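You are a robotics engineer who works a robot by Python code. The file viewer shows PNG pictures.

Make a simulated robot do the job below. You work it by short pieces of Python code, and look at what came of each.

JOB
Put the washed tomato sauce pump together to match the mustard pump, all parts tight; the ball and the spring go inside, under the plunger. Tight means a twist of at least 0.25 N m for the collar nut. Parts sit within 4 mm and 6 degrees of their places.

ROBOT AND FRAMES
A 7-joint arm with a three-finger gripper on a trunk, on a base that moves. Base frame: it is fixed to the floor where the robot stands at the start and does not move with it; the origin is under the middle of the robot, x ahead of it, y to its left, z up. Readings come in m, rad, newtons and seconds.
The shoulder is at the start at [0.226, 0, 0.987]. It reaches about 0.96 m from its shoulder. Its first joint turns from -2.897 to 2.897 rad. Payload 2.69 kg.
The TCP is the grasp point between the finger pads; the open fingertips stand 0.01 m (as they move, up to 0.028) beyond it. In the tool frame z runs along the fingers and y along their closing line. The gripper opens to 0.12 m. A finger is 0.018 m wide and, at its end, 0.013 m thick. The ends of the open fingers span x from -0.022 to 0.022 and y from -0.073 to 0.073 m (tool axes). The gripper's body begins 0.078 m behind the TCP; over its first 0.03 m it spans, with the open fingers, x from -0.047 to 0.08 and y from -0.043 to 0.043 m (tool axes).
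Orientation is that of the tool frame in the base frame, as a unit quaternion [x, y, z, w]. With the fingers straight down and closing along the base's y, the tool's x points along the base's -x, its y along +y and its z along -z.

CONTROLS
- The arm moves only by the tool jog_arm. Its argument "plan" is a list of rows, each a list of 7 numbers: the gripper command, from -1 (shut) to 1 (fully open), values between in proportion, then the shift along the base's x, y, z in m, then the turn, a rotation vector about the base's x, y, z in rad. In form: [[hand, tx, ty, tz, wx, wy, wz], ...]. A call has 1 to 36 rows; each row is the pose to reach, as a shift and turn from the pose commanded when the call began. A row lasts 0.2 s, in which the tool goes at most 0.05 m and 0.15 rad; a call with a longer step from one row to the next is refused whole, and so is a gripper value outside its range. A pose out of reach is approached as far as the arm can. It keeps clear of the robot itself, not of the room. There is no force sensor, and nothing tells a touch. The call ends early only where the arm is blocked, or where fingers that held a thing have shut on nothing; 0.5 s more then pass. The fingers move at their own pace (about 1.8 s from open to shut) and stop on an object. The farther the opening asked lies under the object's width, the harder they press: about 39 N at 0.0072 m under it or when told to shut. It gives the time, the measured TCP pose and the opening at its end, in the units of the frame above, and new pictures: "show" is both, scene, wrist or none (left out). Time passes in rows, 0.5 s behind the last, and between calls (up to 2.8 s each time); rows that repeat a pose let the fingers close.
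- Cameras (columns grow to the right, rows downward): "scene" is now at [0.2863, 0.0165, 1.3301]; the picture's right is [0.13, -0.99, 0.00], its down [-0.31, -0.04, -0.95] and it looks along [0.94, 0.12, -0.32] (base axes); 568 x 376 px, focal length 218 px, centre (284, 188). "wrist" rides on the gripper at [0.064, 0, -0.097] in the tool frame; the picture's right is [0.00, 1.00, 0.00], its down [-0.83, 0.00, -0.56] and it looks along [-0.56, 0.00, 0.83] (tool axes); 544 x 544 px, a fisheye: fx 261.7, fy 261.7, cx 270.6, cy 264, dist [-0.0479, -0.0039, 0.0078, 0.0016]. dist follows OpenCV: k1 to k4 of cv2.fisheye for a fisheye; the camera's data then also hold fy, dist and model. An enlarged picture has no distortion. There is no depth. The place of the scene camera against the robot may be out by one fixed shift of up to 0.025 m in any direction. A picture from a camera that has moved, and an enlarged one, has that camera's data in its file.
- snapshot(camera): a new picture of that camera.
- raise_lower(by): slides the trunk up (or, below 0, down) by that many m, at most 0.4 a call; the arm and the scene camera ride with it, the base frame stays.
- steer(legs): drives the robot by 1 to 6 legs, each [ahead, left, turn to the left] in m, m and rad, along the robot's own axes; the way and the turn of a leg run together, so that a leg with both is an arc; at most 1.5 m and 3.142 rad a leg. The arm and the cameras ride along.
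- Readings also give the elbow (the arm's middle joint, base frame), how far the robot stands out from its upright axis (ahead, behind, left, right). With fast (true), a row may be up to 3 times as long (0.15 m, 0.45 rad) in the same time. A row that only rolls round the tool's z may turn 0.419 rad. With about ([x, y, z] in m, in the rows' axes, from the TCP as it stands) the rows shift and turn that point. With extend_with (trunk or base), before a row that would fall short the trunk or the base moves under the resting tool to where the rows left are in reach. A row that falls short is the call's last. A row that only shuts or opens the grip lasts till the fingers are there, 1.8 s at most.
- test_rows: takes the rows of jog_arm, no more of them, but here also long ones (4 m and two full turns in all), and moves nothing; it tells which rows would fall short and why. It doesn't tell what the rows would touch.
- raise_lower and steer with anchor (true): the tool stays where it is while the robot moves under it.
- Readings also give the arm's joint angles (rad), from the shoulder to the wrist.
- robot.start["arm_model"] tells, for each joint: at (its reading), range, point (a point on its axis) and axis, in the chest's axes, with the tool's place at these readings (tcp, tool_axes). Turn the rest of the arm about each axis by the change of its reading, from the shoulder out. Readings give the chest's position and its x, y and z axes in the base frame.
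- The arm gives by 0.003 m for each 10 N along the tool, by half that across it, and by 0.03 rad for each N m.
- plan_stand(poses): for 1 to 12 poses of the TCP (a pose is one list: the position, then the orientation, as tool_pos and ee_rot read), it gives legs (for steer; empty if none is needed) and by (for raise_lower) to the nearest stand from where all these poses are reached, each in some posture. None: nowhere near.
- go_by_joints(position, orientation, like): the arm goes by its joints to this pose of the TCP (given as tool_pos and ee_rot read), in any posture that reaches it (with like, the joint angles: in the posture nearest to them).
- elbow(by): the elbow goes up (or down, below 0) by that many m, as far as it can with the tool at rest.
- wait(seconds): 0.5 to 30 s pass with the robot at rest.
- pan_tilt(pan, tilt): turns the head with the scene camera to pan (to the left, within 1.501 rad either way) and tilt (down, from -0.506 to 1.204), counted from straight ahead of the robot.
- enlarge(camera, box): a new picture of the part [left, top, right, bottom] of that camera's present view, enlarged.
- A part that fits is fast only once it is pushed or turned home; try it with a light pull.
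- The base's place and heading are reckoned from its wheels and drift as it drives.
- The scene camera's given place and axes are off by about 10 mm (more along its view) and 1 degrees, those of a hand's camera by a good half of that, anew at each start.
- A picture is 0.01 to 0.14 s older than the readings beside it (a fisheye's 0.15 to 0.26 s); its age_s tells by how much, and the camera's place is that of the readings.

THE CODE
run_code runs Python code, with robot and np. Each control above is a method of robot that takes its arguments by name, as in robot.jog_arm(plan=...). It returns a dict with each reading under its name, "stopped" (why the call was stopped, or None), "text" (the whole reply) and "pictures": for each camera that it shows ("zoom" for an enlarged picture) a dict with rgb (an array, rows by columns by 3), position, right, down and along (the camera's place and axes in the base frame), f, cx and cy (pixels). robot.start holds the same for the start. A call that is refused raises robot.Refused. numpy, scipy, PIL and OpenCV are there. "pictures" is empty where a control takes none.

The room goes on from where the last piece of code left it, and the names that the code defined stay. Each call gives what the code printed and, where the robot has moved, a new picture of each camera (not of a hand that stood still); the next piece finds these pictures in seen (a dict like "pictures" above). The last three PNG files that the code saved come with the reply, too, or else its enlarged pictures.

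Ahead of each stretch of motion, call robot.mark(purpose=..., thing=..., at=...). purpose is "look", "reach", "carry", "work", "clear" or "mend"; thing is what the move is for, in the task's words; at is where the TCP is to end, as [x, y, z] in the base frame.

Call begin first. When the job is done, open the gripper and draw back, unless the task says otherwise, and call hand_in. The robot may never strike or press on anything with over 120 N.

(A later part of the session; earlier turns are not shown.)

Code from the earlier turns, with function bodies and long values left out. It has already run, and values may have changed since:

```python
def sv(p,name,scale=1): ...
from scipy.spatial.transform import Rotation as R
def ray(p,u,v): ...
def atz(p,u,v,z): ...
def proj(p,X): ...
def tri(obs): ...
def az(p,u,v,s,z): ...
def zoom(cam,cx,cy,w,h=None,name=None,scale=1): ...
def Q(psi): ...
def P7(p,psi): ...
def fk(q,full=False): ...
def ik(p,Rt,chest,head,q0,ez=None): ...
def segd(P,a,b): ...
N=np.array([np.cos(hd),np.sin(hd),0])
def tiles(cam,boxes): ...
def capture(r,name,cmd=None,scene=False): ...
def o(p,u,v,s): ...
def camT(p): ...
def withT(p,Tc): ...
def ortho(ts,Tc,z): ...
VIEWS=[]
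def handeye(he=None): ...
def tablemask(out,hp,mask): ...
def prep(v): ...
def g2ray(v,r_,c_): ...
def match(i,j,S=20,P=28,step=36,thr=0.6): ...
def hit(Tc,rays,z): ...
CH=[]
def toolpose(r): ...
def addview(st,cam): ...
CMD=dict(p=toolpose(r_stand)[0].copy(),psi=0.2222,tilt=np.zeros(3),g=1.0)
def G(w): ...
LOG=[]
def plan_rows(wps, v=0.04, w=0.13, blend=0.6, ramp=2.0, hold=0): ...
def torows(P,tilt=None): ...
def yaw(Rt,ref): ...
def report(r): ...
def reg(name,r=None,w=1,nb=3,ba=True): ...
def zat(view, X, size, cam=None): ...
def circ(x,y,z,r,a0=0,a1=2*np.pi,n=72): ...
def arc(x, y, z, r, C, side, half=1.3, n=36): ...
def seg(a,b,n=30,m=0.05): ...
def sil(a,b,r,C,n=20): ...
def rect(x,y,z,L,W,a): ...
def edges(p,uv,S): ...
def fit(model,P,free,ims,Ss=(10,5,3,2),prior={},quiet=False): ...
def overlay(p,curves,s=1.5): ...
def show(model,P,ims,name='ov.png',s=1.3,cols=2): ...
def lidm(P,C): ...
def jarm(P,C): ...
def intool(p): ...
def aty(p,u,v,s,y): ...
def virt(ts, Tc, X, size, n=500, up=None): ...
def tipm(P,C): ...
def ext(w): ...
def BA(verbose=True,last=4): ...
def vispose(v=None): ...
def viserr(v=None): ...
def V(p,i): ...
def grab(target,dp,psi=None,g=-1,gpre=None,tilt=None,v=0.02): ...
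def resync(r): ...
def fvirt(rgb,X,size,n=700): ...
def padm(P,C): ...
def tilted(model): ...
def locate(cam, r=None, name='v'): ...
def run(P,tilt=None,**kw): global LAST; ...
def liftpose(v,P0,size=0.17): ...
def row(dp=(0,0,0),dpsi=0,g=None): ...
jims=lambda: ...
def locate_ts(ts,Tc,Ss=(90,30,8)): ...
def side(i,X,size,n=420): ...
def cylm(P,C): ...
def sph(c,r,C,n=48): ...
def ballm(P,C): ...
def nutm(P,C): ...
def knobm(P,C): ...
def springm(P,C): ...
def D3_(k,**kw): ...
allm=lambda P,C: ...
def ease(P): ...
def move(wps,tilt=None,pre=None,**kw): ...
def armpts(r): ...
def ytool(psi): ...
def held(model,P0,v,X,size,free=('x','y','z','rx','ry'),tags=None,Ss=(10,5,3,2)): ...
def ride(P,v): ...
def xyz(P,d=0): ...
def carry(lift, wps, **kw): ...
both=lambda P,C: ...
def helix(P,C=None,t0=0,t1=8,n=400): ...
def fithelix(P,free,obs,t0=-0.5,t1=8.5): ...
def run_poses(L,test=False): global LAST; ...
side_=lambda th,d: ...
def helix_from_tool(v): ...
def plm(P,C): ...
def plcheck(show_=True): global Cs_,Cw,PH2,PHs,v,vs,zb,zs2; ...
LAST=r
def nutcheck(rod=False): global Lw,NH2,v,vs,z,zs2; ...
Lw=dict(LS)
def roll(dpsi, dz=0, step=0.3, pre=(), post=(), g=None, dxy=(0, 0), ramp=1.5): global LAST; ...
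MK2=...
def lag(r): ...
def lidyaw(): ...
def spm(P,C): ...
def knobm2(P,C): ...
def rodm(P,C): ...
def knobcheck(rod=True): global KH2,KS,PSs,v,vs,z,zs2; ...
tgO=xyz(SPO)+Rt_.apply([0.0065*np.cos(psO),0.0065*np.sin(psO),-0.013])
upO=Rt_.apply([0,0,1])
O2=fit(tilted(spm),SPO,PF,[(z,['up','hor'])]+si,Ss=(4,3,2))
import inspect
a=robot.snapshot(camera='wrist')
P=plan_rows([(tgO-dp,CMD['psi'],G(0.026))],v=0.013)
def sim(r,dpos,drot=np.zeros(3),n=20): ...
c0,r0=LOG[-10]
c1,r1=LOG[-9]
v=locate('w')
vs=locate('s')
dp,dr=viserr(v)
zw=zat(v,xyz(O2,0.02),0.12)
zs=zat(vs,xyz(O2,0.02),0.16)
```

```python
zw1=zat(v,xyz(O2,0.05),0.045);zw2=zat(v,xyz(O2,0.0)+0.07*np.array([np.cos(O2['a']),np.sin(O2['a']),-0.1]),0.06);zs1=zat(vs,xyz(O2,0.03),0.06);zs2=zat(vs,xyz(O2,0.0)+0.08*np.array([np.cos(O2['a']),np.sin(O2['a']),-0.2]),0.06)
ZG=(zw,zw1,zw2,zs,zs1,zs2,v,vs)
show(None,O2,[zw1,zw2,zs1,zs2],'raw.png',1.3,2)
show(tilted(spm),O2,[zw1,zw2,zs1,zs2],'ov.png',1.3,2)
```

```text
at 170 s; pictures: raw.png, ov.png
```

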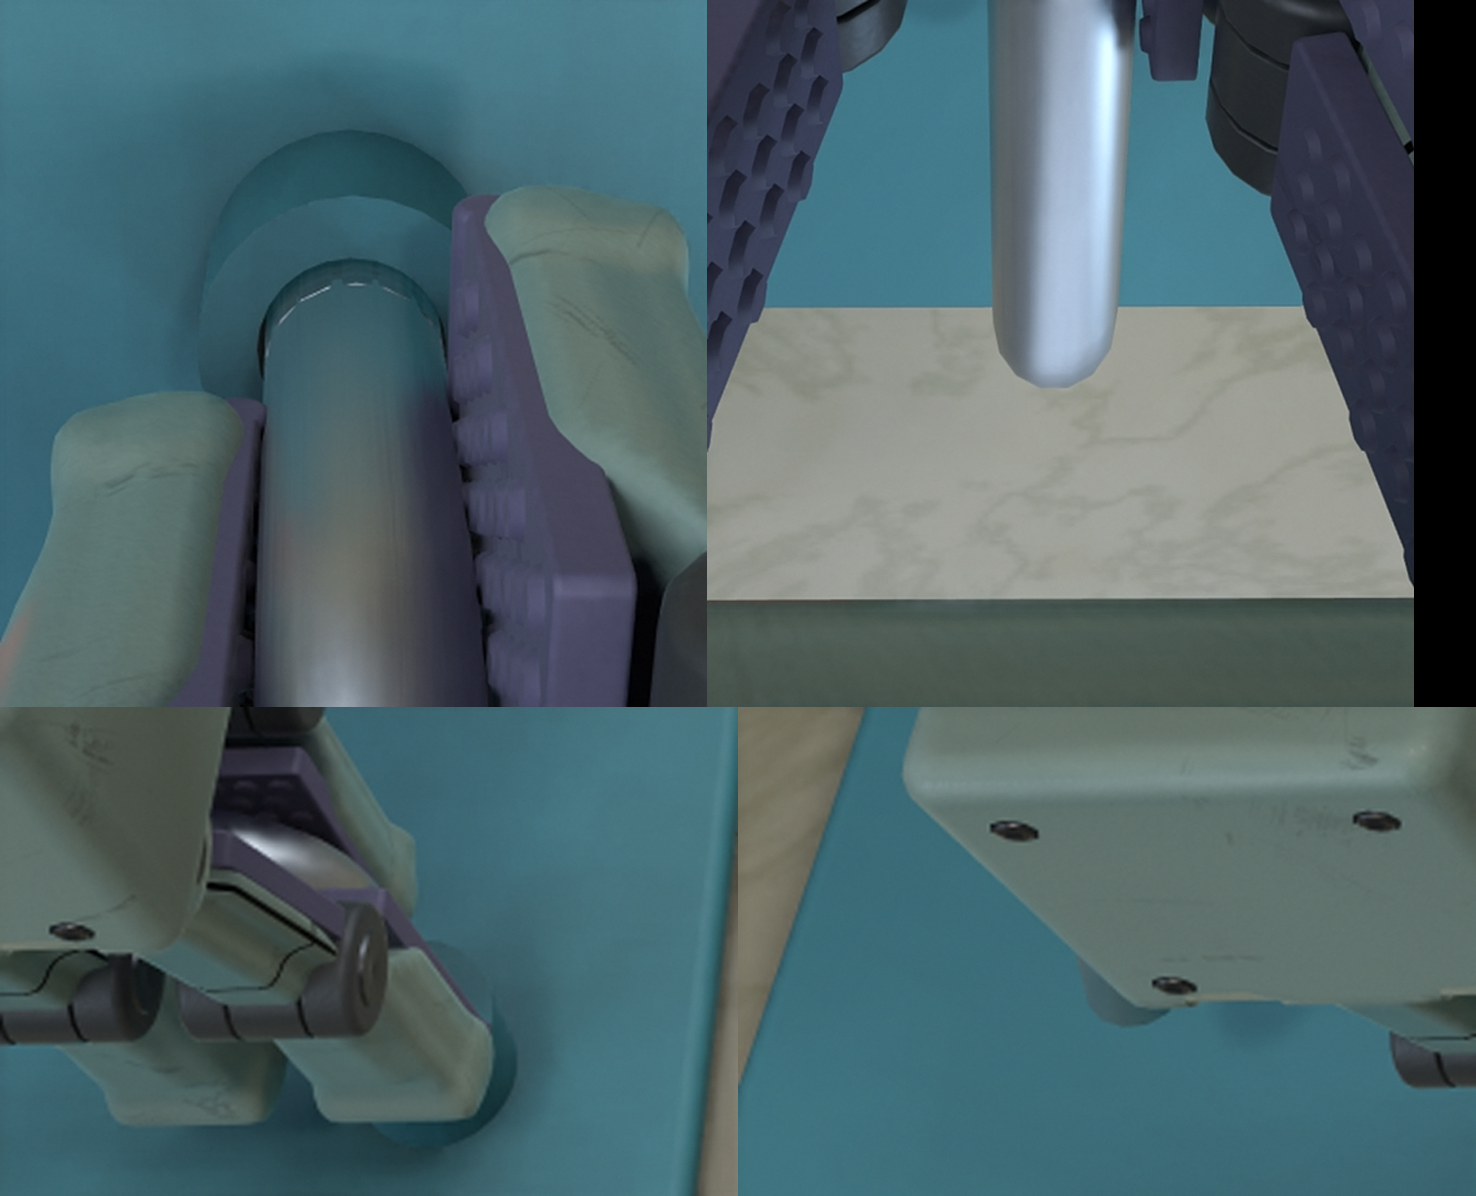

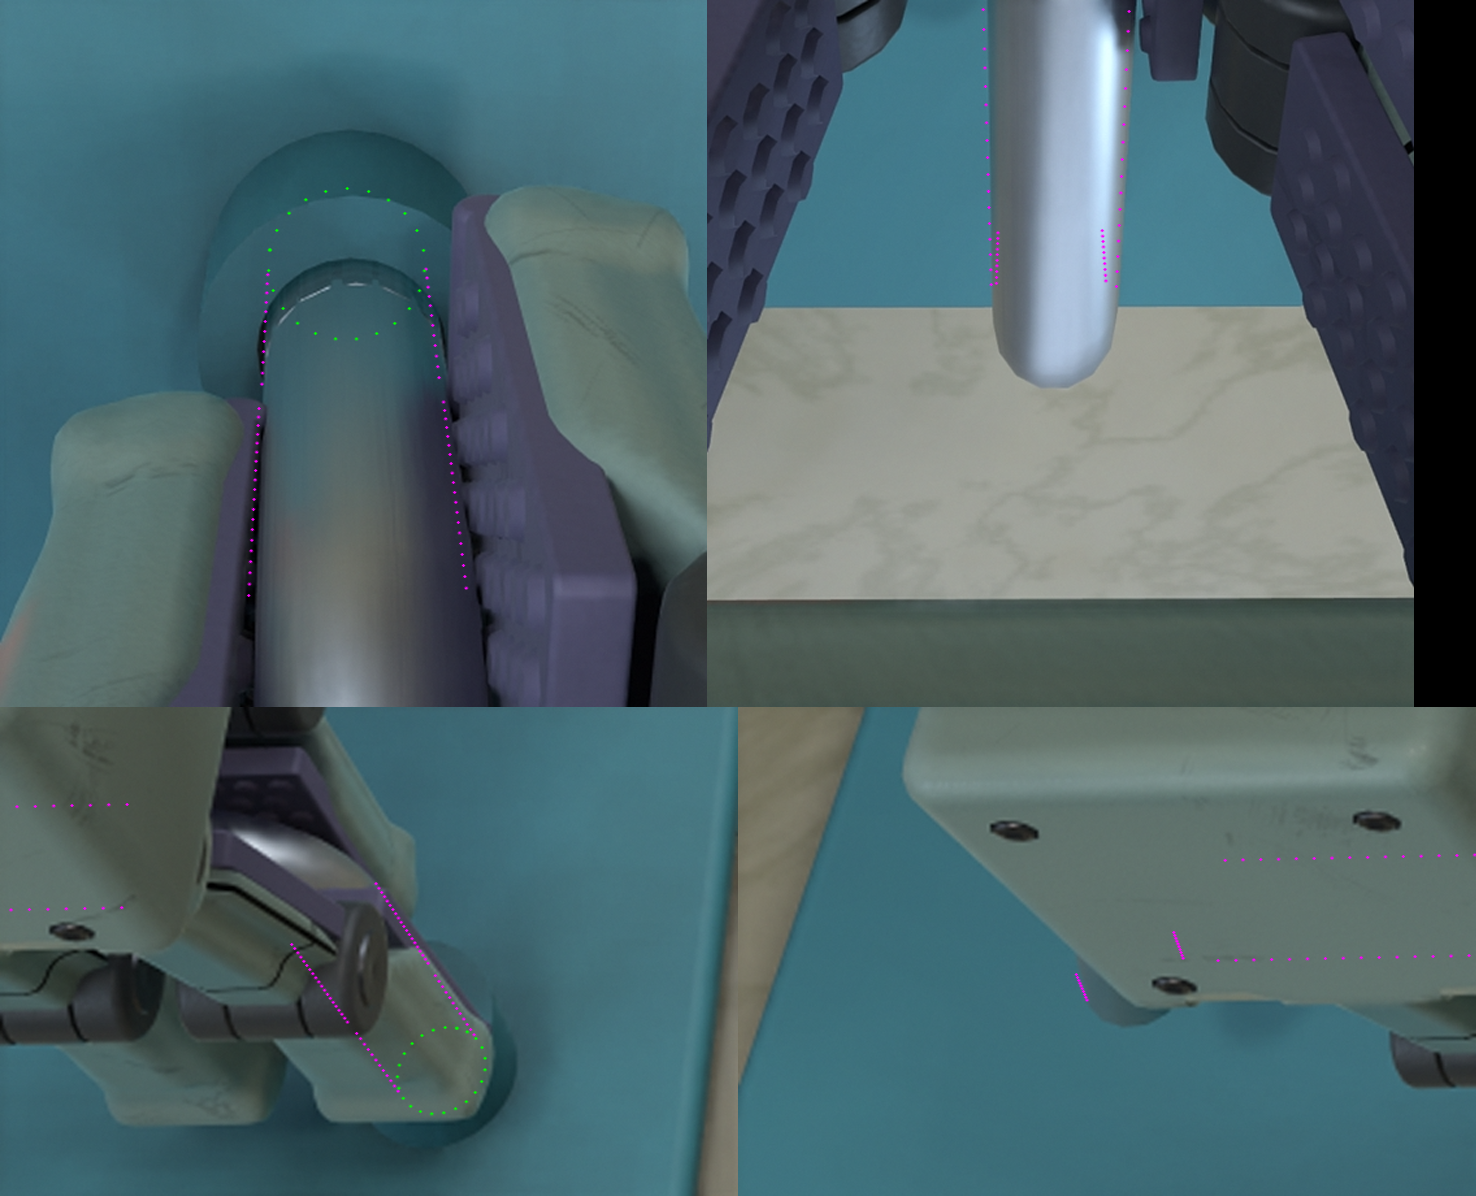

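```python
def holm(P,C):
    a=O2['a']+np.pi
    return [('hi',circ(P['x'],P['y'],P['z'],P['ri'],a-1.2,a+1.5,30)),('ho',circ(P['x'],P['y'],P['z'],P['ro'],a-0.6,a+1.7,30))]
h0=xyz(O2,0.052);HO=fit(holm,dict(x=h0[0],y=h0[1],z=0.784,ri=0.0062,ro=0.0105),['x','y','ri','ro'],[zw1],Ss=(6,3,2))
print('spout axis at holder top',h0)
# pose in terms of side shift, side lean and heading
def spv(P,C):
    e2=np.array([-np.sin(P['a0']),np.cos(P['a0']),0]);e=np.array([np.cos(P['a0']),np.sin(P['a0']),0])
    return tilted(spm)(spw(P),C)
def spw(P):
    e2=np.array([-np.sin(P['a0']),np.cos(P['a0']),0]);e=np.array([np.cos(P['a0']),np.sin(P['a0']),0])
    rv=np.array([P['rx'],P['ry'],0])+e*P['ro']+e2*P['pi']
    c=np.array([P['x'],P['y'],P['z']])+e2*P['s']+e*P['f']
    return dict(P,x=c[0],y=c[1],rx=rv[0],ry=rv[1],s=0,f=0,ro=0,pi=0)
O3=spw(fit(spv,dict(O2,a0=O2['a'],s=0,f=0,ro=0,pi=0),['s','ro','a','r'],[(zw1,['up']),(zw2,['hor'])],Ss=(10,5,3,2)))
print(O3, 'axis at holder top',xyz(O3,0.052))
show(tilted(spm),O3,[zw1,zw2],'ov.png',1.3,2);show(holm,HO,[zw1],'ov2.png',1.3,1)
def intool(Pn,v):
    p,Rv=vispose(v);Rt=R.from_rotvec([Pn['rx'],Pn['ry'],0]);Pn=dict(Pn)
    Pn['_t']=Rv.T@(xyz(Pn)-p);Pn['_u']=Rv.T@Rt.apply([0,0,1]);Pn['_e']=Rv.T@Rt.apply([np.cos(Pn['a']),np.sin(Pn['a']),0])
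    print('in tool mm',(Pn['_t']*1000).round(2),'axis mrad',(Pn['_u']*1000).round(1),'arm',(Pn['_e']*1000).round(1),'foot',((Pn['_t']-Pn['_u']*Pn['h'])*1000).round(2));return Pn
O3=intool(O3,v)
for c,r in LOG[-9:-1]:
    p,Rt=toolpose(r);print(r['t'],np.round(c['p'],4),c['tilt'],((p-c['p'])*1000).round(1))
print([ (k,type(x).__name__) for k,x in VIEWS[-1].items()])
```

```text
{'x': 0.8629, 'y': 0.2835, 'ri': 0.006, 'ro': 0.0105} median px [0.26]
spout axis at holder top [0.863  0.2841 0.784 ]
{'s': 0.0006, 'ro': -0.005, 'a': 1.7744, 'r': 0.006} median px [0.43, 0.11]
{'x': np.float64(0.8617096389115516), 'y': np.float64(0.28688828642752656), 'z': 0.8359358956692609, 'a': 1.7744354002150864, 'r': 0.0059992040256741765, 'rl': 0.0058, 'h': 0.0702, 'e0': 0.079, 'e1': 0.081, 'd1': 0.02, 'sl': 0.0, 'rx': np.float64(-0.05508293849927269), 'ry': np.float64(-0.01899020708889802), 'a0': 1.7804364496755072, 's': 0, 'f': 0, 'ro': 0, 'pi': 0} axis at holder top [0.8627 0.284  0.784 ]
in tool mm [  7.25   0.42 -13.15] axis mrad [  15.     7.8 -999.9] arm [-999.9   -5.7  -15. ] foot [ 6.2  -0.13 57.04]
154.9 [1.1702 0.1014 1.0075] [0. 0. 0.] [-0.2  0.2  0.3]
155.4 [1.171  0.1017 1.0055] [0. 0. 0.] [-1.1 -0.8 -0.1]
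156.3 [1.1711 0.1018 0.9975] [0. 0. 0.] [-0.6  0.   0.1]
157.5 [1.1709 0.1018 0.985 ] [0. 0. 0.] [-0.2  0.1  6.3]
159.1 [1.1709 0.1018 1.013 ] [0. 0. 0.] [-1.  -0.3 -0.3]
160.6 [1.171  0.1018 0.989 ] [0. 0. 0.] [-0.6  0.2  2.2]
161.4 [1.171  0.1018 0.989 ] [0. 0. 0.] [-0.7  0.  -0.6]
167.3 [0.8602 0.2963 0.8766] [-0.0655 -0.0156  0.    ] [-0.6  0.2  0.2]
[('name', 'str'), ('cam', 'str'), ('ts', 'list'), ('r', 'dict'), ('T0', 'tuple'), ('T', 'tuple'), ('o', 'tuple'), ('oim', 'ndarray'), ('w', 'int')]
at 170 s; pictures: ov.png, ov2.png
```

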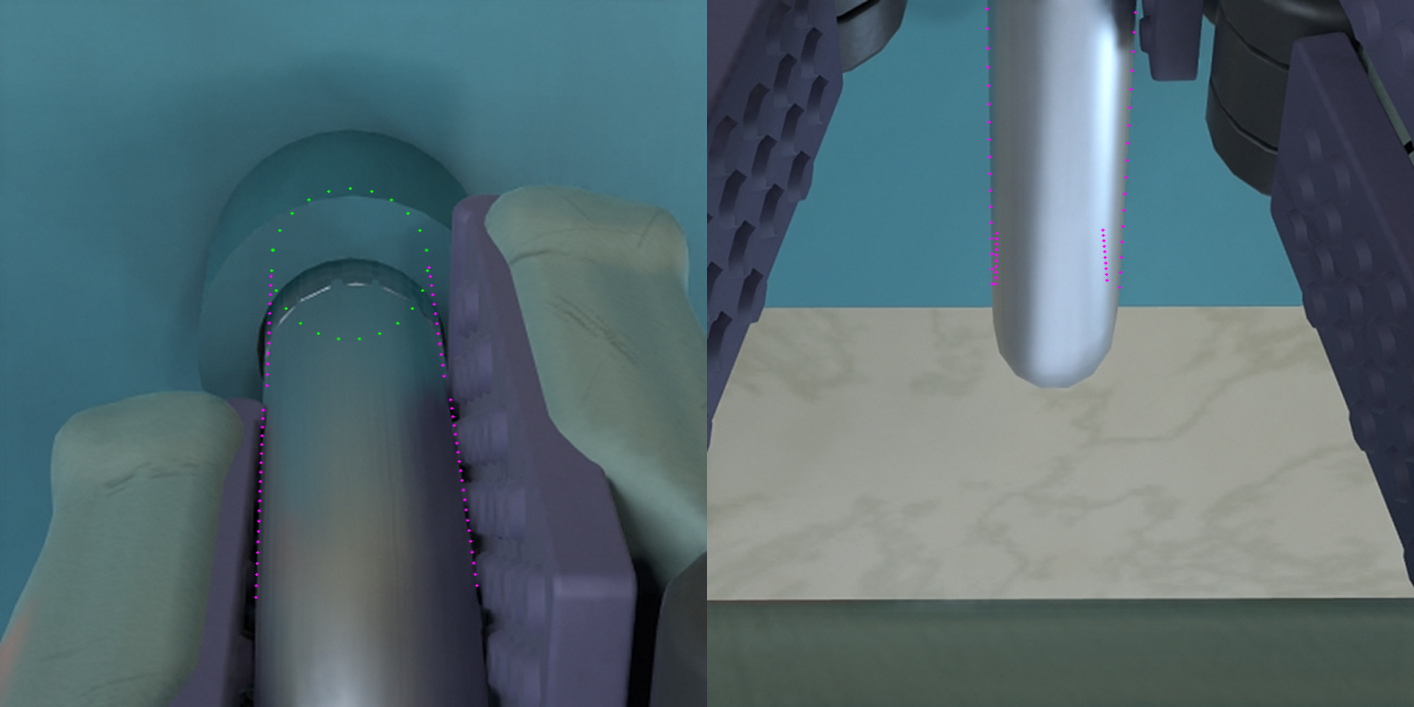

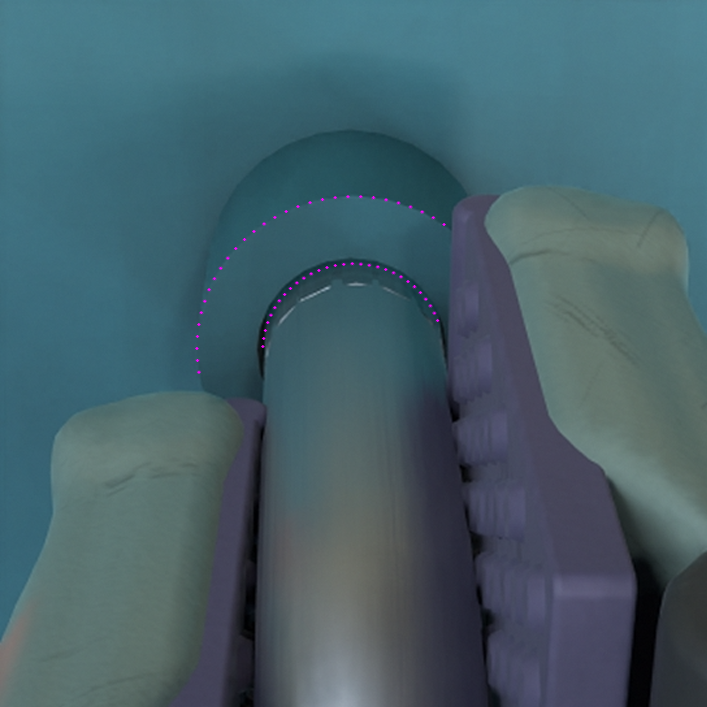

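```python
def sockxyz(L): return np.array([L['x']+L['so']*np.cos(L['a']),L['y']+L['so']*np.sin(L['a']),L['z']+L['sh']])
SK=sockxyz(Lw);aL=Lw['a']+2*np.pi
def Rfor(u,e,a):
    u=u/np.linalg.norm(u);e=e-u*(e@u);e/=np.linalg.norm(e)
    A=np.stack([e,np.cross(u,e),u],1);B=R.from_rotvec([0,0,a]).as_matrix();return R.from_matrix(B@A.T)
def split(Rr,ps):
    zt_=-Rr.as_matrix()[:,2];ax=np.cross([0,0,1],zt_);s=np.linalg.norm(ax);t=ax/max(s,1e-12)*np.arctan2(s,zt_[2])
    return t,float(yaw((R.from_rotvec(-t)*Rr).as_matrix(),ps))
Re=Rfor(O3['_u'],O3['_e'],aL);tE,psE=split(Re,3.25)
ft=O3['_t']-O3['_u']*O3['h'];pE=SK+[0,0,0.005]-Re.apply(ft)
print(SK,tE,psE,pE)
p0=CMD['p'].copy();ps0=CMD['psi'];u=(upO+np.array([0,0,1.]))/2
first=[np.r_[p0+u*d,ps0,-1] for d in(0.002,0.007,0.015,0.027)]
CMD['p']=first[-1][:3].copy()
try: P=ease(plan_rows([(p0+u*0.075,ps0+0.03,-1),(np.array([0.975,0.215,0.99]),2.45,-1),(pE+[0,0,0.035],psE,-1),(pE,psE,-1)],v=0.035,w=0.125,ramp=2.0))
finally: CMD['p']=p0
P=np.vstack(first+[P]);n=len(P)
wt=np.clip((np.arange(n)-4)/(n-9),0,1);wt=wt*wt*(3-2*wt)
L=[(x[:3],R.from_rotvec(CMD['tilt']*(1-k)+tE*k)*Q(x[3]),-1) for x,k in zip(P,wt)]
print(P.round(4))
Rc=R.from_rotvec(CMD['tilt'])*Q(CMD['psi'])
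print(robot.test_rows(plan=[[g]+[float(a) for a in p-CMD['p']]+[float(a) for a in (Rr*Rc.inv()).as_rotvec()] for p,Rr,g in L])['text'])
# predicted joints along the way
rr=dict(LAST);pp,RR=p0,Rc
for p,Rr,g in L:
    q=sim(rr,p-pp,(Rr*RR.inv()).as_rotvec(),n=3);rr['joint angles']=list(q);pp,RR=p,Rr
    print(q.round(2),end='\n')
```

```text
[1.1062 0.095  0.9089] [-0.0061 -0.0158  0.    ] 3.256240930562324 [1.0992 0.0945 0.9708]
[[ 0.8602  0.2943  0.8252  1.7803 -1.    ]
 [ 0.8602  0.2944  0.8302  1.7803 -1.    ]
 [ 0.8601  0.2947  0.8382  1.7803 -1.    ]
 [ 0.8601  0.2951  0.8502  1.7803 -1.    ]
 [ 0.8601  0.2953  0.8588  1.7864 -1.    ]
 [ 0.862   0.2946  0.8834  1.8121 -1.    ]
 [ 0.8747  0.286   0.9085  1.8927 -1.    ]
 [ 0.8961  0.2709  0.9271  2.0124 -1.    ]
 [ 0.9185  0.255   0.945   2.1368 -1.    ]
 [ 0.941   0.2391  0.9629  2.2612 -1.    ]
 [ 0.9632  0.223   0.9797  2.3857 -1.    ]
 [ 0.984   0.2058  0.9901  2.5101 -1.    ]
 [ 1.0034  0.1874  0.9936  2.6346 -1.    ]
 [ 1.0226  0.1688  0.9961  2.759  -1.    ]
 [ 1.0417  0.1502  0.9985  2.8834 -1.    ]
 [ 1.0609  0.1316  1.0009  3.0079 -1.    ]
 [ 1.0798  0.1133  1.0029  3.1308 -1.    ]
 [ 1.0946  0.099   0.9968  3.2266 -1.    ]
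 [ 1.0986  0.095   0.9786  3.253  -1.    ]
 [ 1.0991  0.0946  0.9716  3.2559 -1.    ]
 [ 1.0992  0.0945  0.9708  3.2562 -1.    ]]
every row is in reach
[ 0.73  1.64 -1.5   2.53  1.69 -1.63  0.25]
[ 0.73  1.64 -1.48  2.53  1.7  -1.63  0.25]
[ 0.73  1.65 -1.45  2.53  1.73 -1.64  0.25]
[ 0.73  1.66 -1.41  2.52  1.77 -1.66  0.25]
[ 0.73  1.67 -1.39  2.51  1.8  -1.67  0.24]
[ 0.73  1.69 -1.31  2.49  1.87 -1.7   0.2 ]
[ 0.77  1.7  -1.23  2.46  1.93 -1.75  0.06]
[ 0.83  1.67 -1.17  2.42  1.95 -1.81 -0.14]
[ 0.88  1.65 -1.11  2.37  1.96 -1.88 -0.35]
[ 0.92  1.62 -1.06  2.32  1.96 -1.95 -0.56]
[ 0.94  1.6  -1.02  2.25  1.95 -2.01 -0.77]
[ 0.97  1.57 -0.99  2.2   1.92 -2.06 -0.97]
[ 0.99  1.54 -0.97  2.16  1.88 -2.1  -1.18]
[ 1.01  1.51 -0.96  2.11  1.84 -2.14 -1.39]
[ 1.03  1.49 -0.94  2.05  1.79 -2.17 -1.6 ]
[ 1.04  1.48 -0.93  2.    1.74 -2.19 -1.81]
[ 1.06  1.47 -0.93  1.93  1.7  -2.21 -2.03]
[ 1.07  1.46 -0.94  1.9   1.65 -2.21 -2.19]
[ 1.09  1.43 -0.97  1.91  1.61 -2.19 -2.25]
[ 1.09  1.42 -0.98  1.92  1.6  -2.18 -2.25]
[ 1.09  1.41 -0.98  1.92  1.59 -2.18 -2.25]
at 170 s; pictures: scene, wrist
```

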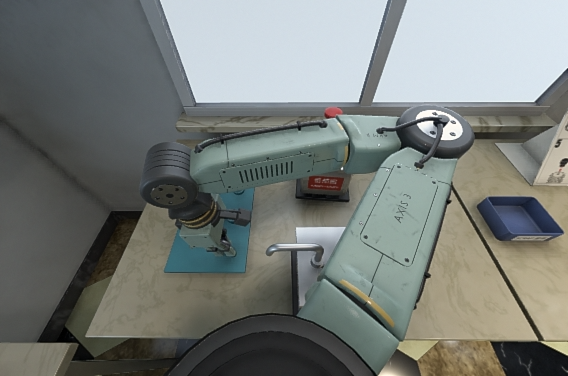

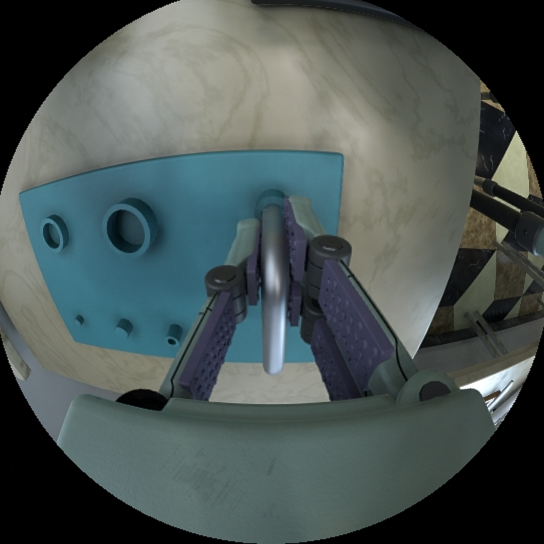

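```python
def simpath(r,c,wps):
    sv_=dict(CMD);CMD.update(c)
    try: P=plan_rows(wps,v=0.035,w=0.125)
    finally: CMD.update(sv_)
    rr=dict(r);pp,RR=c['p'],Q(c['psi']);out=[]
    for x in P:
        q=sim(rr,x[:3]-pp,(Q(x[3])*RR.inv()).as_rotvec(),n=4);rr['joint angles']=list(q);pp,RR=x[:3],Q(x[3]);out.append(q)
    return np.array(out)
T={round(r['t'],1):(c,r) for c,r in LOG}
c0,r0=T[150.0];c1,r1=T[154.9]
print(simpath(r0,c0,[(c0['p']+[0,0,0.08],c0['psi'],-1),(c1['p']+[-0.03,0.02,0.03],c1['psi'],-1),(c1['p'],c1['psi'],-1)])[-1],r1['joint angles'])
c0,r0=T[161.4];c1,r1=T[167.3]
print(simpath(r0,c0,[(c0['p']+[0,0,0.05],c0['psi'],-1),(c1['p']+[0.03,0,0.08],c1['psi'],-1),(c1['p'],c1['psi'],-1)])[-1],r1['joint angles'])
c0,r0=T[142.7];c1,r1=T[147.7]
print(simpath(r0,c0,[(c0['p']+[0,0,0.08],c0['psi'],-1),(c1['p']+[0.03,0,0.08],c1['psi'],-1),(c1['p'],c1['psi'],-1)])[-1],r1['joint angles'])
for mid in (1.85,2.45,3.1):
    o=simpath(LAST,dict(CMD),[(p0+u*0.075,ps0+0.03,-1),(np.array([0.975,0.215,0.99]),mid,-1),(pE+[0,0,0.035],psE,-1),(pE,psE,-1)]);print(mid,o[-1].round(2),o[:,1].min().round(2))
print(robot.start['arm_model']); print(MK2)
```

```text
[ 1.0913  1.8606 -1.3143  1.5814  1.8783 -1.8159  1.435 ] [1.075, 1.859, -1.316, 1.566, 1.871, -1.819, 1.435]
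[ 0.7547  1.536  -1.2692  2.534   1.7983 -1.7665  0.2352] [0.723, 1.686, -1.33, 2.499, 1.848, -1.689, 0.241]
[ 0.8515  1.7053 -1.5003  2.4721  1.7087 -1.51    1.6205] [0.845, 1.705, -1.506, 2.459, 1.71, -1.511, 1.616]
1.85 [ 1.13  1.43 -0.99  1.95  1.59 -2.12 -2.26] 1.43
2.45 [ 1.12  1.41 -0.98  1.96  1.58 -2.14 -2.26] 1.41
3.1 [ 1.1   1.4  -0.96  1.95  1.56 -2.16 -2.26] 1.4
{'at': [1.97641, 1.81148, -1.09676, 1.82527, 1.94814, -1.94849, -0.01798], 'range': [[-2.86234, 2.86234], [-1.15192, 2.16421], [-2.56563, 2.56563], [0.03491, 2.56563], [-2.86234, 2.86234], [-2.00713, 2.00713], [-3.00197, 3.00197]], 'point': [[0.1, 0.0, 0.1], [0.1, 0.0, 0.0], [0.0586, -0.0964, 0.0257], [-0.0076, -0.3301, 0.1014], [0.094, -0.3649, 0.156], [0.3215, -0.3694, 0.2464], [0.3215, -0.3694, 0.1764]], 'axis': [[0.0, 0.0, -1.0], [-0.9189, 0.3946, 0.0], [-0.3832, -0.8924, 0.2384], [-0.3358, 0.375, 0.8641], [0.9292, -0.0184, 0.3691], [-0.0197, -0.9998, -0.0003], [0.0004, 0.0003, -1.0]], 'slides': [False, False, False, False, False, False, False], 'tcp': [0.3216, -0.3694, 0.011], 'tool_axes': [[-1.0, 0.0017, -0.0004], [0.0017, 1.0, 0.0003], [0.0004, 0.0003, -1.0]]}
{'x': 0.8544035065524617, 'y': 0.02790535118258564, 'z': 0.9817318438167665, 'rx': 0, 'ry': 0, 'r': 0.02054883262763209, 'd1': 0.0020235074606572653, 'd2': 0.011906415540261409, 'rh': 0.010740423012157432, 'h': 0.027614552167152962}
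at 170 s; pictures: none, as the robot has not moved
```

```python
def chest():
    cx=np.mean([c['chest position'][:2] for c in CH],0);h=np.mean([np.arctan2(c['chest axes'][0][1],c['chest axes'][0][0]) for c in CH])
    return np.r_[cx,1.0337],R.from_rotvec([0,0,h]).as_matrix()
CP,CR=chest()
def fkw(q):
    tp,Rt,pts=fk(q,True);return CR@tp+CP,CR@Rt,pts@CR.T+CP
def jac(q):
    p,Rt,_=fkw(q);J=np.zeros((6,7))
    for i in range(7):
        d=q.copy();d[i]+=1e-5;p2,R2,_=fkw(d);J[:3,i]=(p2-p)/1e-5;J[3:,i]=R.from_matrix(R2@Rt.T).as_rotvec()/1e-5
    return p,Rt,J
def ik(q,pt,Rr,lim=2.0):
    q=np.array(q,float)
    for k in range(8):
        p,Rt,J=jac(q);e=np.r_[pt-p,R.from_matrix(Rr.as_matrix()@Rt.T).as_rotvec()]*(0.4 if k<4 else 1)
        q=q+np.linalg.pinv(J)@e
        if q[5]<-lim:
            nn=np.linalg.svd(J)[2][-1];q=q+nn*(-lim-q[5])/nn[5]
    return q
rim=circ(MK2['x'],MK2['y'],MK2['z'],MK2['r'])
def clear(q):
    pts=fkw(q)[2];a_,b_=pts[1],pts[3];d=(b_-a_)/np.linalg.norm(b_-a_);w=np.vstack([rim,xyz(MK2)])-a_
    return np.linalg.norm(w-np.outer(w@d,d),axis=1).min(),pts[3]
q=np.array(LAST['joint angles']);print('now',clear(q))
for p,Rr,g in L+[(pE-[0,0,d],Re,-1) for d in(0.01,0.02,0.03)]:
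    q=ik(q,p,Rr);c_,e_=clear(q);print(q.round(2),round(c_,3),e_.round(3))
print([ (r['t'],round(clear(np.array(r['joint angles']))[0],3)) for c,r in LOG])
```

```text
now (np.float64(0.06573656044639807), array([ 0.9824, -0.0287,  1.0588]))
[ 0.73  1.64 -1.49  2.53  1.69 -1.63  0.24] 0.066 [ 0.982 -0.03   1.06 ]
[ 0.73  1.64 -1.48  2.53  1.7  -1.63  0.24] 0.068 [ 0.982 -0.03   1.062]
[ 0.73  1.65 -1.45  2.53  1.73 -1.64  0.24] 0.07 [ 0.982 -0.029  1.066]
[ 0.73  1.66 -1.41  2.52  1.77 -1.66  0.24] 0.073 [ 0.981 -0.029  1.072]
[ 0.73  1.67 -1.38  2.51  1.8  -1.67  0.23] 0.075 [ 0.981 -0.029  1.076]
[ 0.74  1.69 -1.31  2.49  1.87 -1.7   0.19] 0.081 [ 0.979 -0.03   1.086]
[ 0.77  1.69 -1.23  2.46  1.93 -1.75  0.06] 0.083 [ 0.972 -0.043  1.09 ]
[ 0.83  1.67 -1.17  2.42  1.95 -1.81 -0.15] 0.08 [ 0.963 -0.062  1.084]
[ 0.88  1.65 -1.12  2.37  1.95 -1.88 -0.36] 0.078 [ 0.955 -0.078  1.076]
[ 0.91  1.62 -1.07  2.31  1.95 -1.94 -0.57] 0.076 [ 0.948 -0.089  1.07 ]
[ 0.94  1.61 -1.03  2.24  1.95 -2.   -0.77] 0.076 [ 0.943 -0.097  1.065]
[ 0.99  1.63 -1.02  2.19  1.94 -2.   -1.  ] 0.084 [ 0.931 -0.112  1.072]
[ 1.04  1.63 -1.03  2.14  1.92 -2.   -1.22] 0.09 [ 0.92  -0.124  1.074]
[ 1.08  1.63 -1.04  2.09  1.89 -2.   -1.44] 0.094 [ 0.91  -0.135  1.074]
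[ 1.11  1.64 -1.05  2.04  1.87 -2.   -1.65] 0.099 [ 0.902 -0.143  1.076]
[ 1.13  1.64 -1.06  1.98  1.84 -2.   -1.86] 0.103 [ 0.895 -0.148  1.077]
[ 1.15  1.65 -1.08  1.92  1.82 -2.   -2.07] 0.106 [ 0.891 -0.152  1.079]
[ 1.16  1.64 -1.09  1.88  1.78 -2.   -2.23] 0.105 [ 0.889 -0.155  1.074]
[ 1.17  1.61 -1.12  1.89  1.74 -1.98 -2.27] 0.102 [ 0.887 -0.158  1.062]
[ 1.17  1.6  -1.13  1.9   1.73 -1.98 -2.27] 0.101 [ 0.886 -0.159  1.058]
[ 1.17  1.6  -1.13  1.9   1.73 -1.97 -2.27] 0.101 [ 0.886 -0.159  1.058]
[ 1.18  1.58 -1.14  1.91  1.71 -1.96 -2.27] 0.099 [ 0.885 -0.16   1.052]
[ 1.18  1.57 -1.16  1.92  1.7  -1.95 -2.27] 0.098 [ 0.884 -0.162  1.046]
[ 1.19  1.55 -1.18  1.93  1.68 -1.94 -2.28] 0.097 [ 0.883 -0.163  1.04 ]
[(8.1, np.float64(0.139)), (9.9, np.float64(0.123)), (11.5, np.float64(0.122)), (13.2, np.float64(0.134)), (15.5, np.float64(0.119)), (17.8, np.float64(0.121)), (24.1, np.float64(0.129)), (25.6, np.float64(0.125)), (26.4, np.float64(0.124)), (29.7, np.float64(0.109)), (31.8, np.float64(0.107)), (36.5, np.float64(0.139)), (38.0, np.float64(0.135)), (40.7, np.float64(0.12)), (41.5, np.float64(0.119)), (45.5, np.float64(0.089)), (47.7, np.float64(0.085)), (52.5, np.float64(0.109)), (53.3, np.float64(0.109)), (57.1, np.float64(0.095)), (59.5, np.float64(0.087)), (64.8, np.float64(0.121)), (66.7, np.float64(0.115)), (69.7, np.float64(0.127)), (70.6, np.float64(0.127)), (71.1, np.float64(0.127)), (74.8, np.float64(0.087)), (77.2, np.float64(0.078)), (81.7, np.float64(0.123)), (82.3, np.float64(0.123)), (83.3, np.float64(0.121)), (85.2, np.float64(0.113)), (86.1, np.float64(0.113)), (91.9, np.float64(0.067)), (95.1, np.float64(0.102)), (100.3, np.float64(0.112)), (101.6, np.float64(0.11)), (103.4, np.float64(0.104)), (104.3, np.float64(0.102)), (107.1, np.float64(0.131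)), (109.6, np.float64(0.136)), (114.9, np.float64(0.1)), (118.9, np.float64(0.136)), (123.7, np.float64(0.106)), (127.7, np.float64(0.136)), (132.0, np.float64(0.105)), (133.8, np.float64(0.117)), (134.7, np.float64(0.12)), (135.5, np.float64(0.123)), (136.5, np.float64(0.126)), (137.4, np.float64(0.128)), (138.2, np.float64(0.131)), (139.1, np.float64(0.129)), (140.1, np.float64(0.13)), (141.2, np.float64(0.127)), (142.2, np.float64(0.127)), (142.7, np.float64(0.127)), (147.7, np.float64(0.081)), (150.0, np.float64(0.072)), (154.9, np.float64(0.124)), (155.4, np.float64(0.124)), (156.3, np.float64(0.122)), (157.5, np.float64(0.12)), (159.1, np.float64(0.125)), (160.6, np.float64(0.12)), (161.4, np.float64(0.12)), (167.3, np.float64(0.079)), (169.8, np.float64(0.066))]
at 170 s; pictures: none, as the robot has not moved
```

```python
robot.mark(purpose='carry',thing='spout',at=[float(pE[0]),float(pE[1]),0.948])
r=run_poses(L)
v=locate('w');vs=locate('s');dp,dr=viserr(v);print(CMD)
def ride3(P,v):
    Pn=ride(P,v);p,Rv=vispose(v);e=Rv@P['_e'];Pn['a']=float(np.arctan2(e[1],e[0])%(2*np.pi));return Pn
O4=ride3(O3,v);print(xyz(O4,O4['h']),O4['a'],O4['rx'],O4['ry'],SK)
zw=zat(v,SK,0.2);zs=zat(vs,SK+[0,0,0.02],0.16);zw1=zat(v,SK,0.04);zs1=zat(vs,SK+[0,0,0.008],0.04)
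show(None,O4,[zw,zw1,zs,zs1],'raw.png',1.3,2)
both=lambda P,C: tilted(spm)(P,C)+lidm(Lw,C)
show(both,O4,[zw,zw1,zs,zs1],'ov.png',1.3,2)
```

```text
t 174.3 stopped None cmd [1.0992 0.0945 0.9708] 3.2562 | fk-cmd mm [-0.5 -0.7  0. ] read-cmd [-0.6  0.5  0.5] rot mrad [-2.4 -3.8 -2.7]
  grip 0.0119 q [1.267, 1.836, -1.302, 1.904, 1.892, -1.723, -2.334] elbow [0.8543, -0.1639, 1.1377] chest [0.5542, 0.093, 1.0341]
Traceback (most recent call last):
  File "code26", line 18, in locate
    ms=[m for m in (match(i,j,S=S,thr=0.5,step=40 if S>10 else 30) for j in js) if m is not None]
                   ^^^^^^^^^^^^^^^^^^^^^^^^^^^^^^^^^^^^^^^^^^^^^^^^^^^^^^^^^^^^
  File "code26", line 18, in <genexpr>
    ms=[m for m in (match(i,j,S=S,thr=0.5,step=40 if S>10 else 30) for j in js) if m is not None]
                    ~~~~~^^^^^^^^^^^^^^^^^^^^^^^^^^^^^^^^^^^^^^^^^
  File "code12", line 44, in match
    return (i,j,g2ray(VIEWS[i],res[:,0],res[:,1]),g2ray(VIEWS[j],res[:,2],res[:,3]))
                ~~~~~^^^^^^^^^^^^^^^^^^^^^^^^^^^^
  File "code12", line 22, in g2ray
    X=np.outer(n,N)+np.outer(t,T);X[:,2]=v['o'][3];Tc=v['o'][2]
                    ~~~~~~~~^^^^^
TypeError: unsupported operand type(s) for *: 'float' and 'dict'
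at 174 s; pictures: scene, wrist, 1336_zoom.png, 1337_zoom.png, 1338_zoom.png
```

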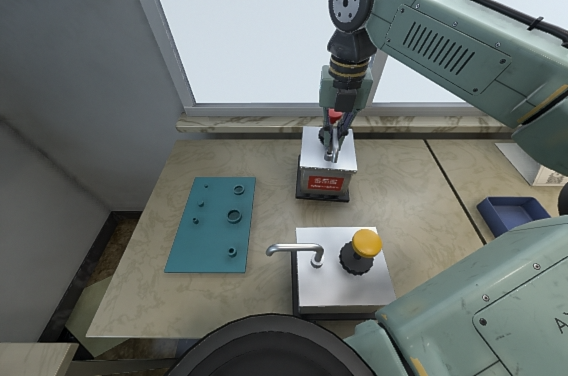

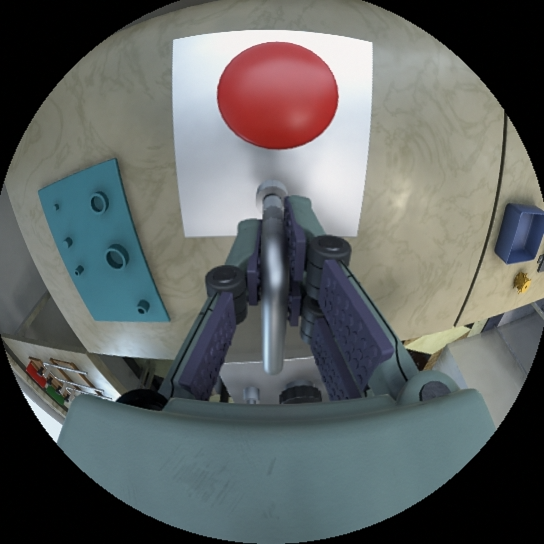

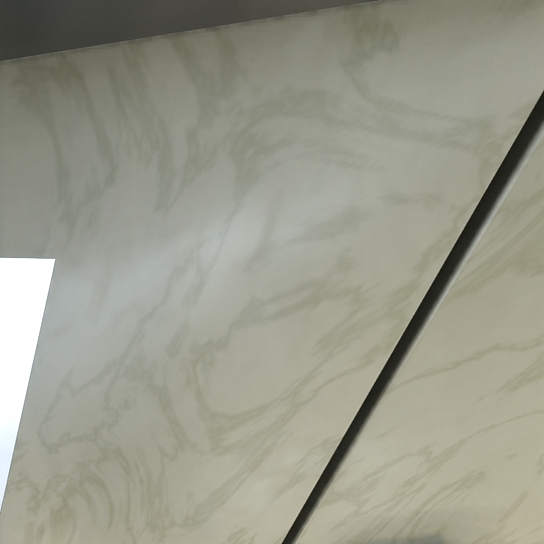

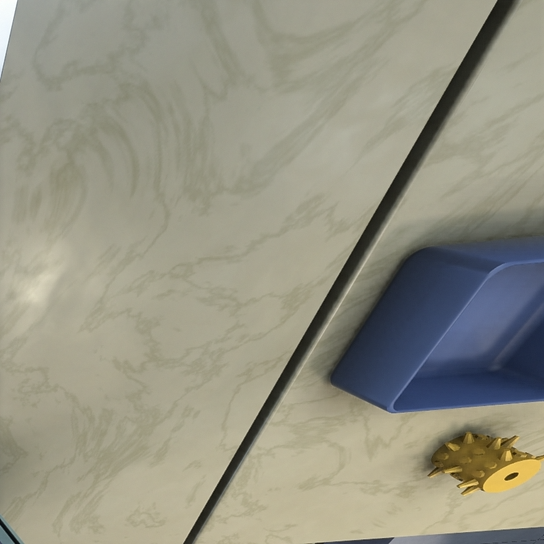

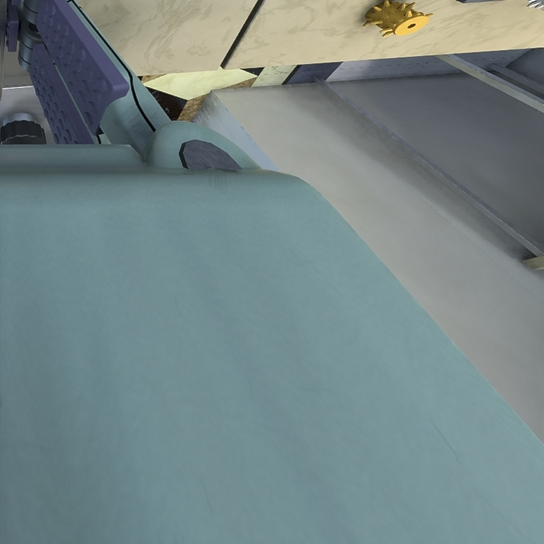

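```python
import linecache,re
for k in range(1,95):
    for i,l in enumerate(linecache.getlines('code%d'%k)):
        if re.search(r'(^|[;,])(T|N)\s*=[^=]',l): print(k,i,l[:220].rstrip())
print(N);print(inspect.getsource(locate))
# other globals that the helpers use
import types
def names(f,seen_=None):
    out=set()
    def rec(co):
        out.update(co.co_names)
        for c_ in co.co_consts:
            if isinstance(c_,types.CodeType): rec(c_)
    rec(f.__code__);return out
todo=[locate,viserr,zat,fit,show,run,run_poses,move,grab,virt,lidm,spm,knobm,knobm2,nutm,held,lag];done=set();gl=set()
while todo:
    f_=todo.pop()
    if f_ in done: continue
    done.add(f_)
    for nme in names(f_):
        if nme in globals():
            x_=globals()[nme]
            if isinstance(x_,types.FunctionType) and x_.__globals__ is globals(): todo.append(x_)
            elif not isinstance(x_,(types.ModuleType,types.FunctionType)): gl.add((nme,type(x_).__name__,f_.__name__))
print(sorted(gl))
```

```text
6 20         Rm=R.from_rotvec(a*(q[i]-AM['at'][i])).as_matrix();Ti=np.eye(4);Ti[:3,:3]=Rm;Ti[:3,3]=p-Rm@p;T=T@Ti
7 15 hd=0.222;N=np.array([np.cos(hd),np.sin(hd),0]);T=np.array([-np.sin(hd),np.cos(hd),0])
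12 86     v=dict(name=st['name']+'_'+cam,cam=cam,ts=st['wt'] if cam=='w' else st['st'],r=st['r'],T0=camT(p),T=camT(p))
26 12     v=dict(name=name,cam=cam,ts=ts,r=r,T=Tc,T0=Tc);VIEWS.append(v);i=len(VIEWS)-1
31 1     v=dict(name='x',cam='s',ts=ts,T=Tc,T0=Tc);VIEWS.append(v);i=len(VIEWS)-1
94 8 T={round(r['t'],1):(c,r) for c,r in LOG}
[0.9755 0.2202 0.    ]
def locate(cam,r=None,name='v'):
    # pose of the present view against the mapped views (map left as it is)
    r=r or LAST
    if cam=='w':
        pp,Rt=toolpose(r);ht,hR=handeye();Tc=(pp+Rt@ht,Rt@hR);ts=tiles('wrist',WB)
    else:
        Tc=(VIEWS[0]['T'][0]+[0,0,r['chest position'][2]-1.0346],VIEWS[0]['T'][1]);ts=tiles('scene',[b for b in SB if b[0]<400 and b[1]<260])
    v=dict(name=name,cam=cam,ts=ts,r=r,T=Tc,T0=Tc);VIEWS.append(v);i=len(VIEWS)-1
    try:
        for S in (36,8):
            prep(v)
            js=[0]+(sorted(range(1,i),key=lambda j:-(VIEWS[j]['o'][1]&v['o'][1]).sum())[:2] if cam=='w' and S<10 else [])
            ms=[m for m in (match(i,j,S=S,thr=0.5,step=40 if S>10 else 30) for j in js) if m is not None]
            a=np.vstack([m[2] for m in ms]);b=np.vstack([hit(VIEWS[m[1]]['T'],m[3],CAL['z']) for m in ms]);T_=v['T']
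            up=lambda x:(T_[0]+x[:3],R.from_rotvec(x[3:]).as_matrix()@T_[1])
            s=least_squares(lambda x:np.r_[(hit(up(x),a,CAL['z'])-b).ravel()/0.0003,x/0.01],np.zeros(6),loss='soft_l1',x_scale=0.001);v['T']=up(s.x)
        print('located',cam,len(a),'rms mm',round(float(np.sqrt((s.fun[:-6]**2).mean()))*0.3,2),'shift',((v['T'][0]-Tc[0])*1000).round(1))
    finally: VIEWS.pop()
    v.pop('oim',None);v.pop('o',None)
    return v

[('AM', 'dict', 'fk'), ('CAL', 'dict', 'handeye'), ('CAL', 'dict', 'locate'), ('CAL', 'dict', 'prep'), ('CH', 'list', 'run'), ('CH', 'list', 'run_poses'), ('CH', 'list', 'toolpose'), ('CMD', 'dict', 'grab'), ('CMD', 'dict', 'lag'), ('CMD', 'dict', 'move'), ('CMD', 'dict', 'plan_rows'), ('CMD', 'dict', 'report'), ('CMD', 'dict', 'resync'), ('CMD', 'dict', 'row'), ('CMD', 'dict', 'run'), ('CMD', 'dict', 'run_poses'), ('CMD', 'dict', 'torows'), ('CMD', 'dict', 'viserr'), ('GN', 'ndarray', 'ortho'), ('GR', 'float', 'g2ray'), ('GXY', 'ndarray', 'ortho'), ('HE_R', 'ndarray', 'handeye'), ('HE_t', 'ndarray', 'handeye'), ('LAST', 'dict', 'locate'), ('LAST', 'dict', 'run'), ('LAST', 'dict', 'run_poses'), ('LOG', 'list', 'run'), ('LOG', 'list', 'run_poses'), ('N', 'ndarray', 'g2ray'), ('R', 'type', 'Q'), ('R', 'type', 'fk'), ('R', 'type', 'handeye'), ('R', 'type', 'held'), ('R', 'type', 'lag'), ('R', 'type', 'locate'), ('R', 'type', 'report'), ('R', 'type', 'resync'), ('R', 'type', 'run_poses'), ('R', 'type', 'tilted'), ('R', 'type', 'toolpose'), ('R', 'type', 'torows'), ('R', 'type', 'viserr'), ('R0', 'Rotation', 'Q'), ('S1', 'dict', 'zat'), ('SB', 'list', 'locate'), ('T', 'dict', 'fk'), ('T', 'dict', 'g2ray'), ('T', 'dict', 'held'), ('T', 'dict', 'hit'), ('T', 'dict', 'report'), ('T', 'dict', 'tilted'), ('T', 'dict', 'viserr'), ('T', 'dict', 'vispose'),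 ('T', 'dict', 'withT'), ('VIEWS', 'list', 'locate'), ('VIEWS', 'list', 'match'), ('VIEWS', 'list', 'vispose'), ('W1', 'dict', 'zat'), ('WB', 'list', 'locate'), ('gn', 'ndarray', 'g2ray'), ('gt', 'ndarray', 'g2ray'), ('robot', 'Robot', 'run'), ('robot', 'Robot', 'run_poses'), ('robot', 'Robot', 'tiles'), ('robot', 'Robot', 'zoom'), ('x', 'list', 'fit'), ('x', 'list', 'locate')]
at 174 s; pictures: none, as the robot has not moved
```

```python
T=np.array([-np.sin(0.222),np.cos(0.222),0])
v=locate('w');vs=locate('s');dp,dr=viserr(v);print(CMD)
def ride3(P,v):
    Pn=ride(P,v);p,Rv=vispose(v);e=Rv@P['_e'];Pn['a']=float(np.arctan2(e[1],e[0])%(2*np.pi));return Pn
O4=ride3(O3,v);print(xyz(O4,O4['h']),O4['a'],O4['rx'],O4['ry'],SK)
zw=zat(v,SK,0.2);zs=zat(vs,SK+[0,0,0.02],0.16);zw1=zat(v,SK,0.04);zs1=zat(vs,SK+[0,0,0.008],0.04)
show(None,O4,[zw,zw1,zs,zs1],'raw.png',1.3,2)
both=lambda P,C: tilted(spm)(P,C)+lidm(Lw,C)
show(both,O4,[zw,zw1,zs,zs1],'ov.png',1.3,2)
```

```text
located w 1079 rms mm 0.17 shift [ 1.  1. -0.]
located s 432 rms mm 0.09 shift [-0.  -0.   0.7]
seen TCP [1.0997 0.0947 0.9708] seen-cmd mm [0.55 0.19 0.02] rot mrad [ -7.9 -19.1   0.4]
{'p': array([1.0992, 0.0945, 0.9708]), 'psi': 3.256240930562323, 'tilt': array([-0.0061, -0.0158,  0.    ]), 'g': -1.0}
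[1.1069 0.0951 0.9139] 3.250923503829357 -0.0017769576502996813 -0.0033304513027676815 [1.1062 0.095  0.9089]
at 174 s; pictures: raw.png, ov.png
```

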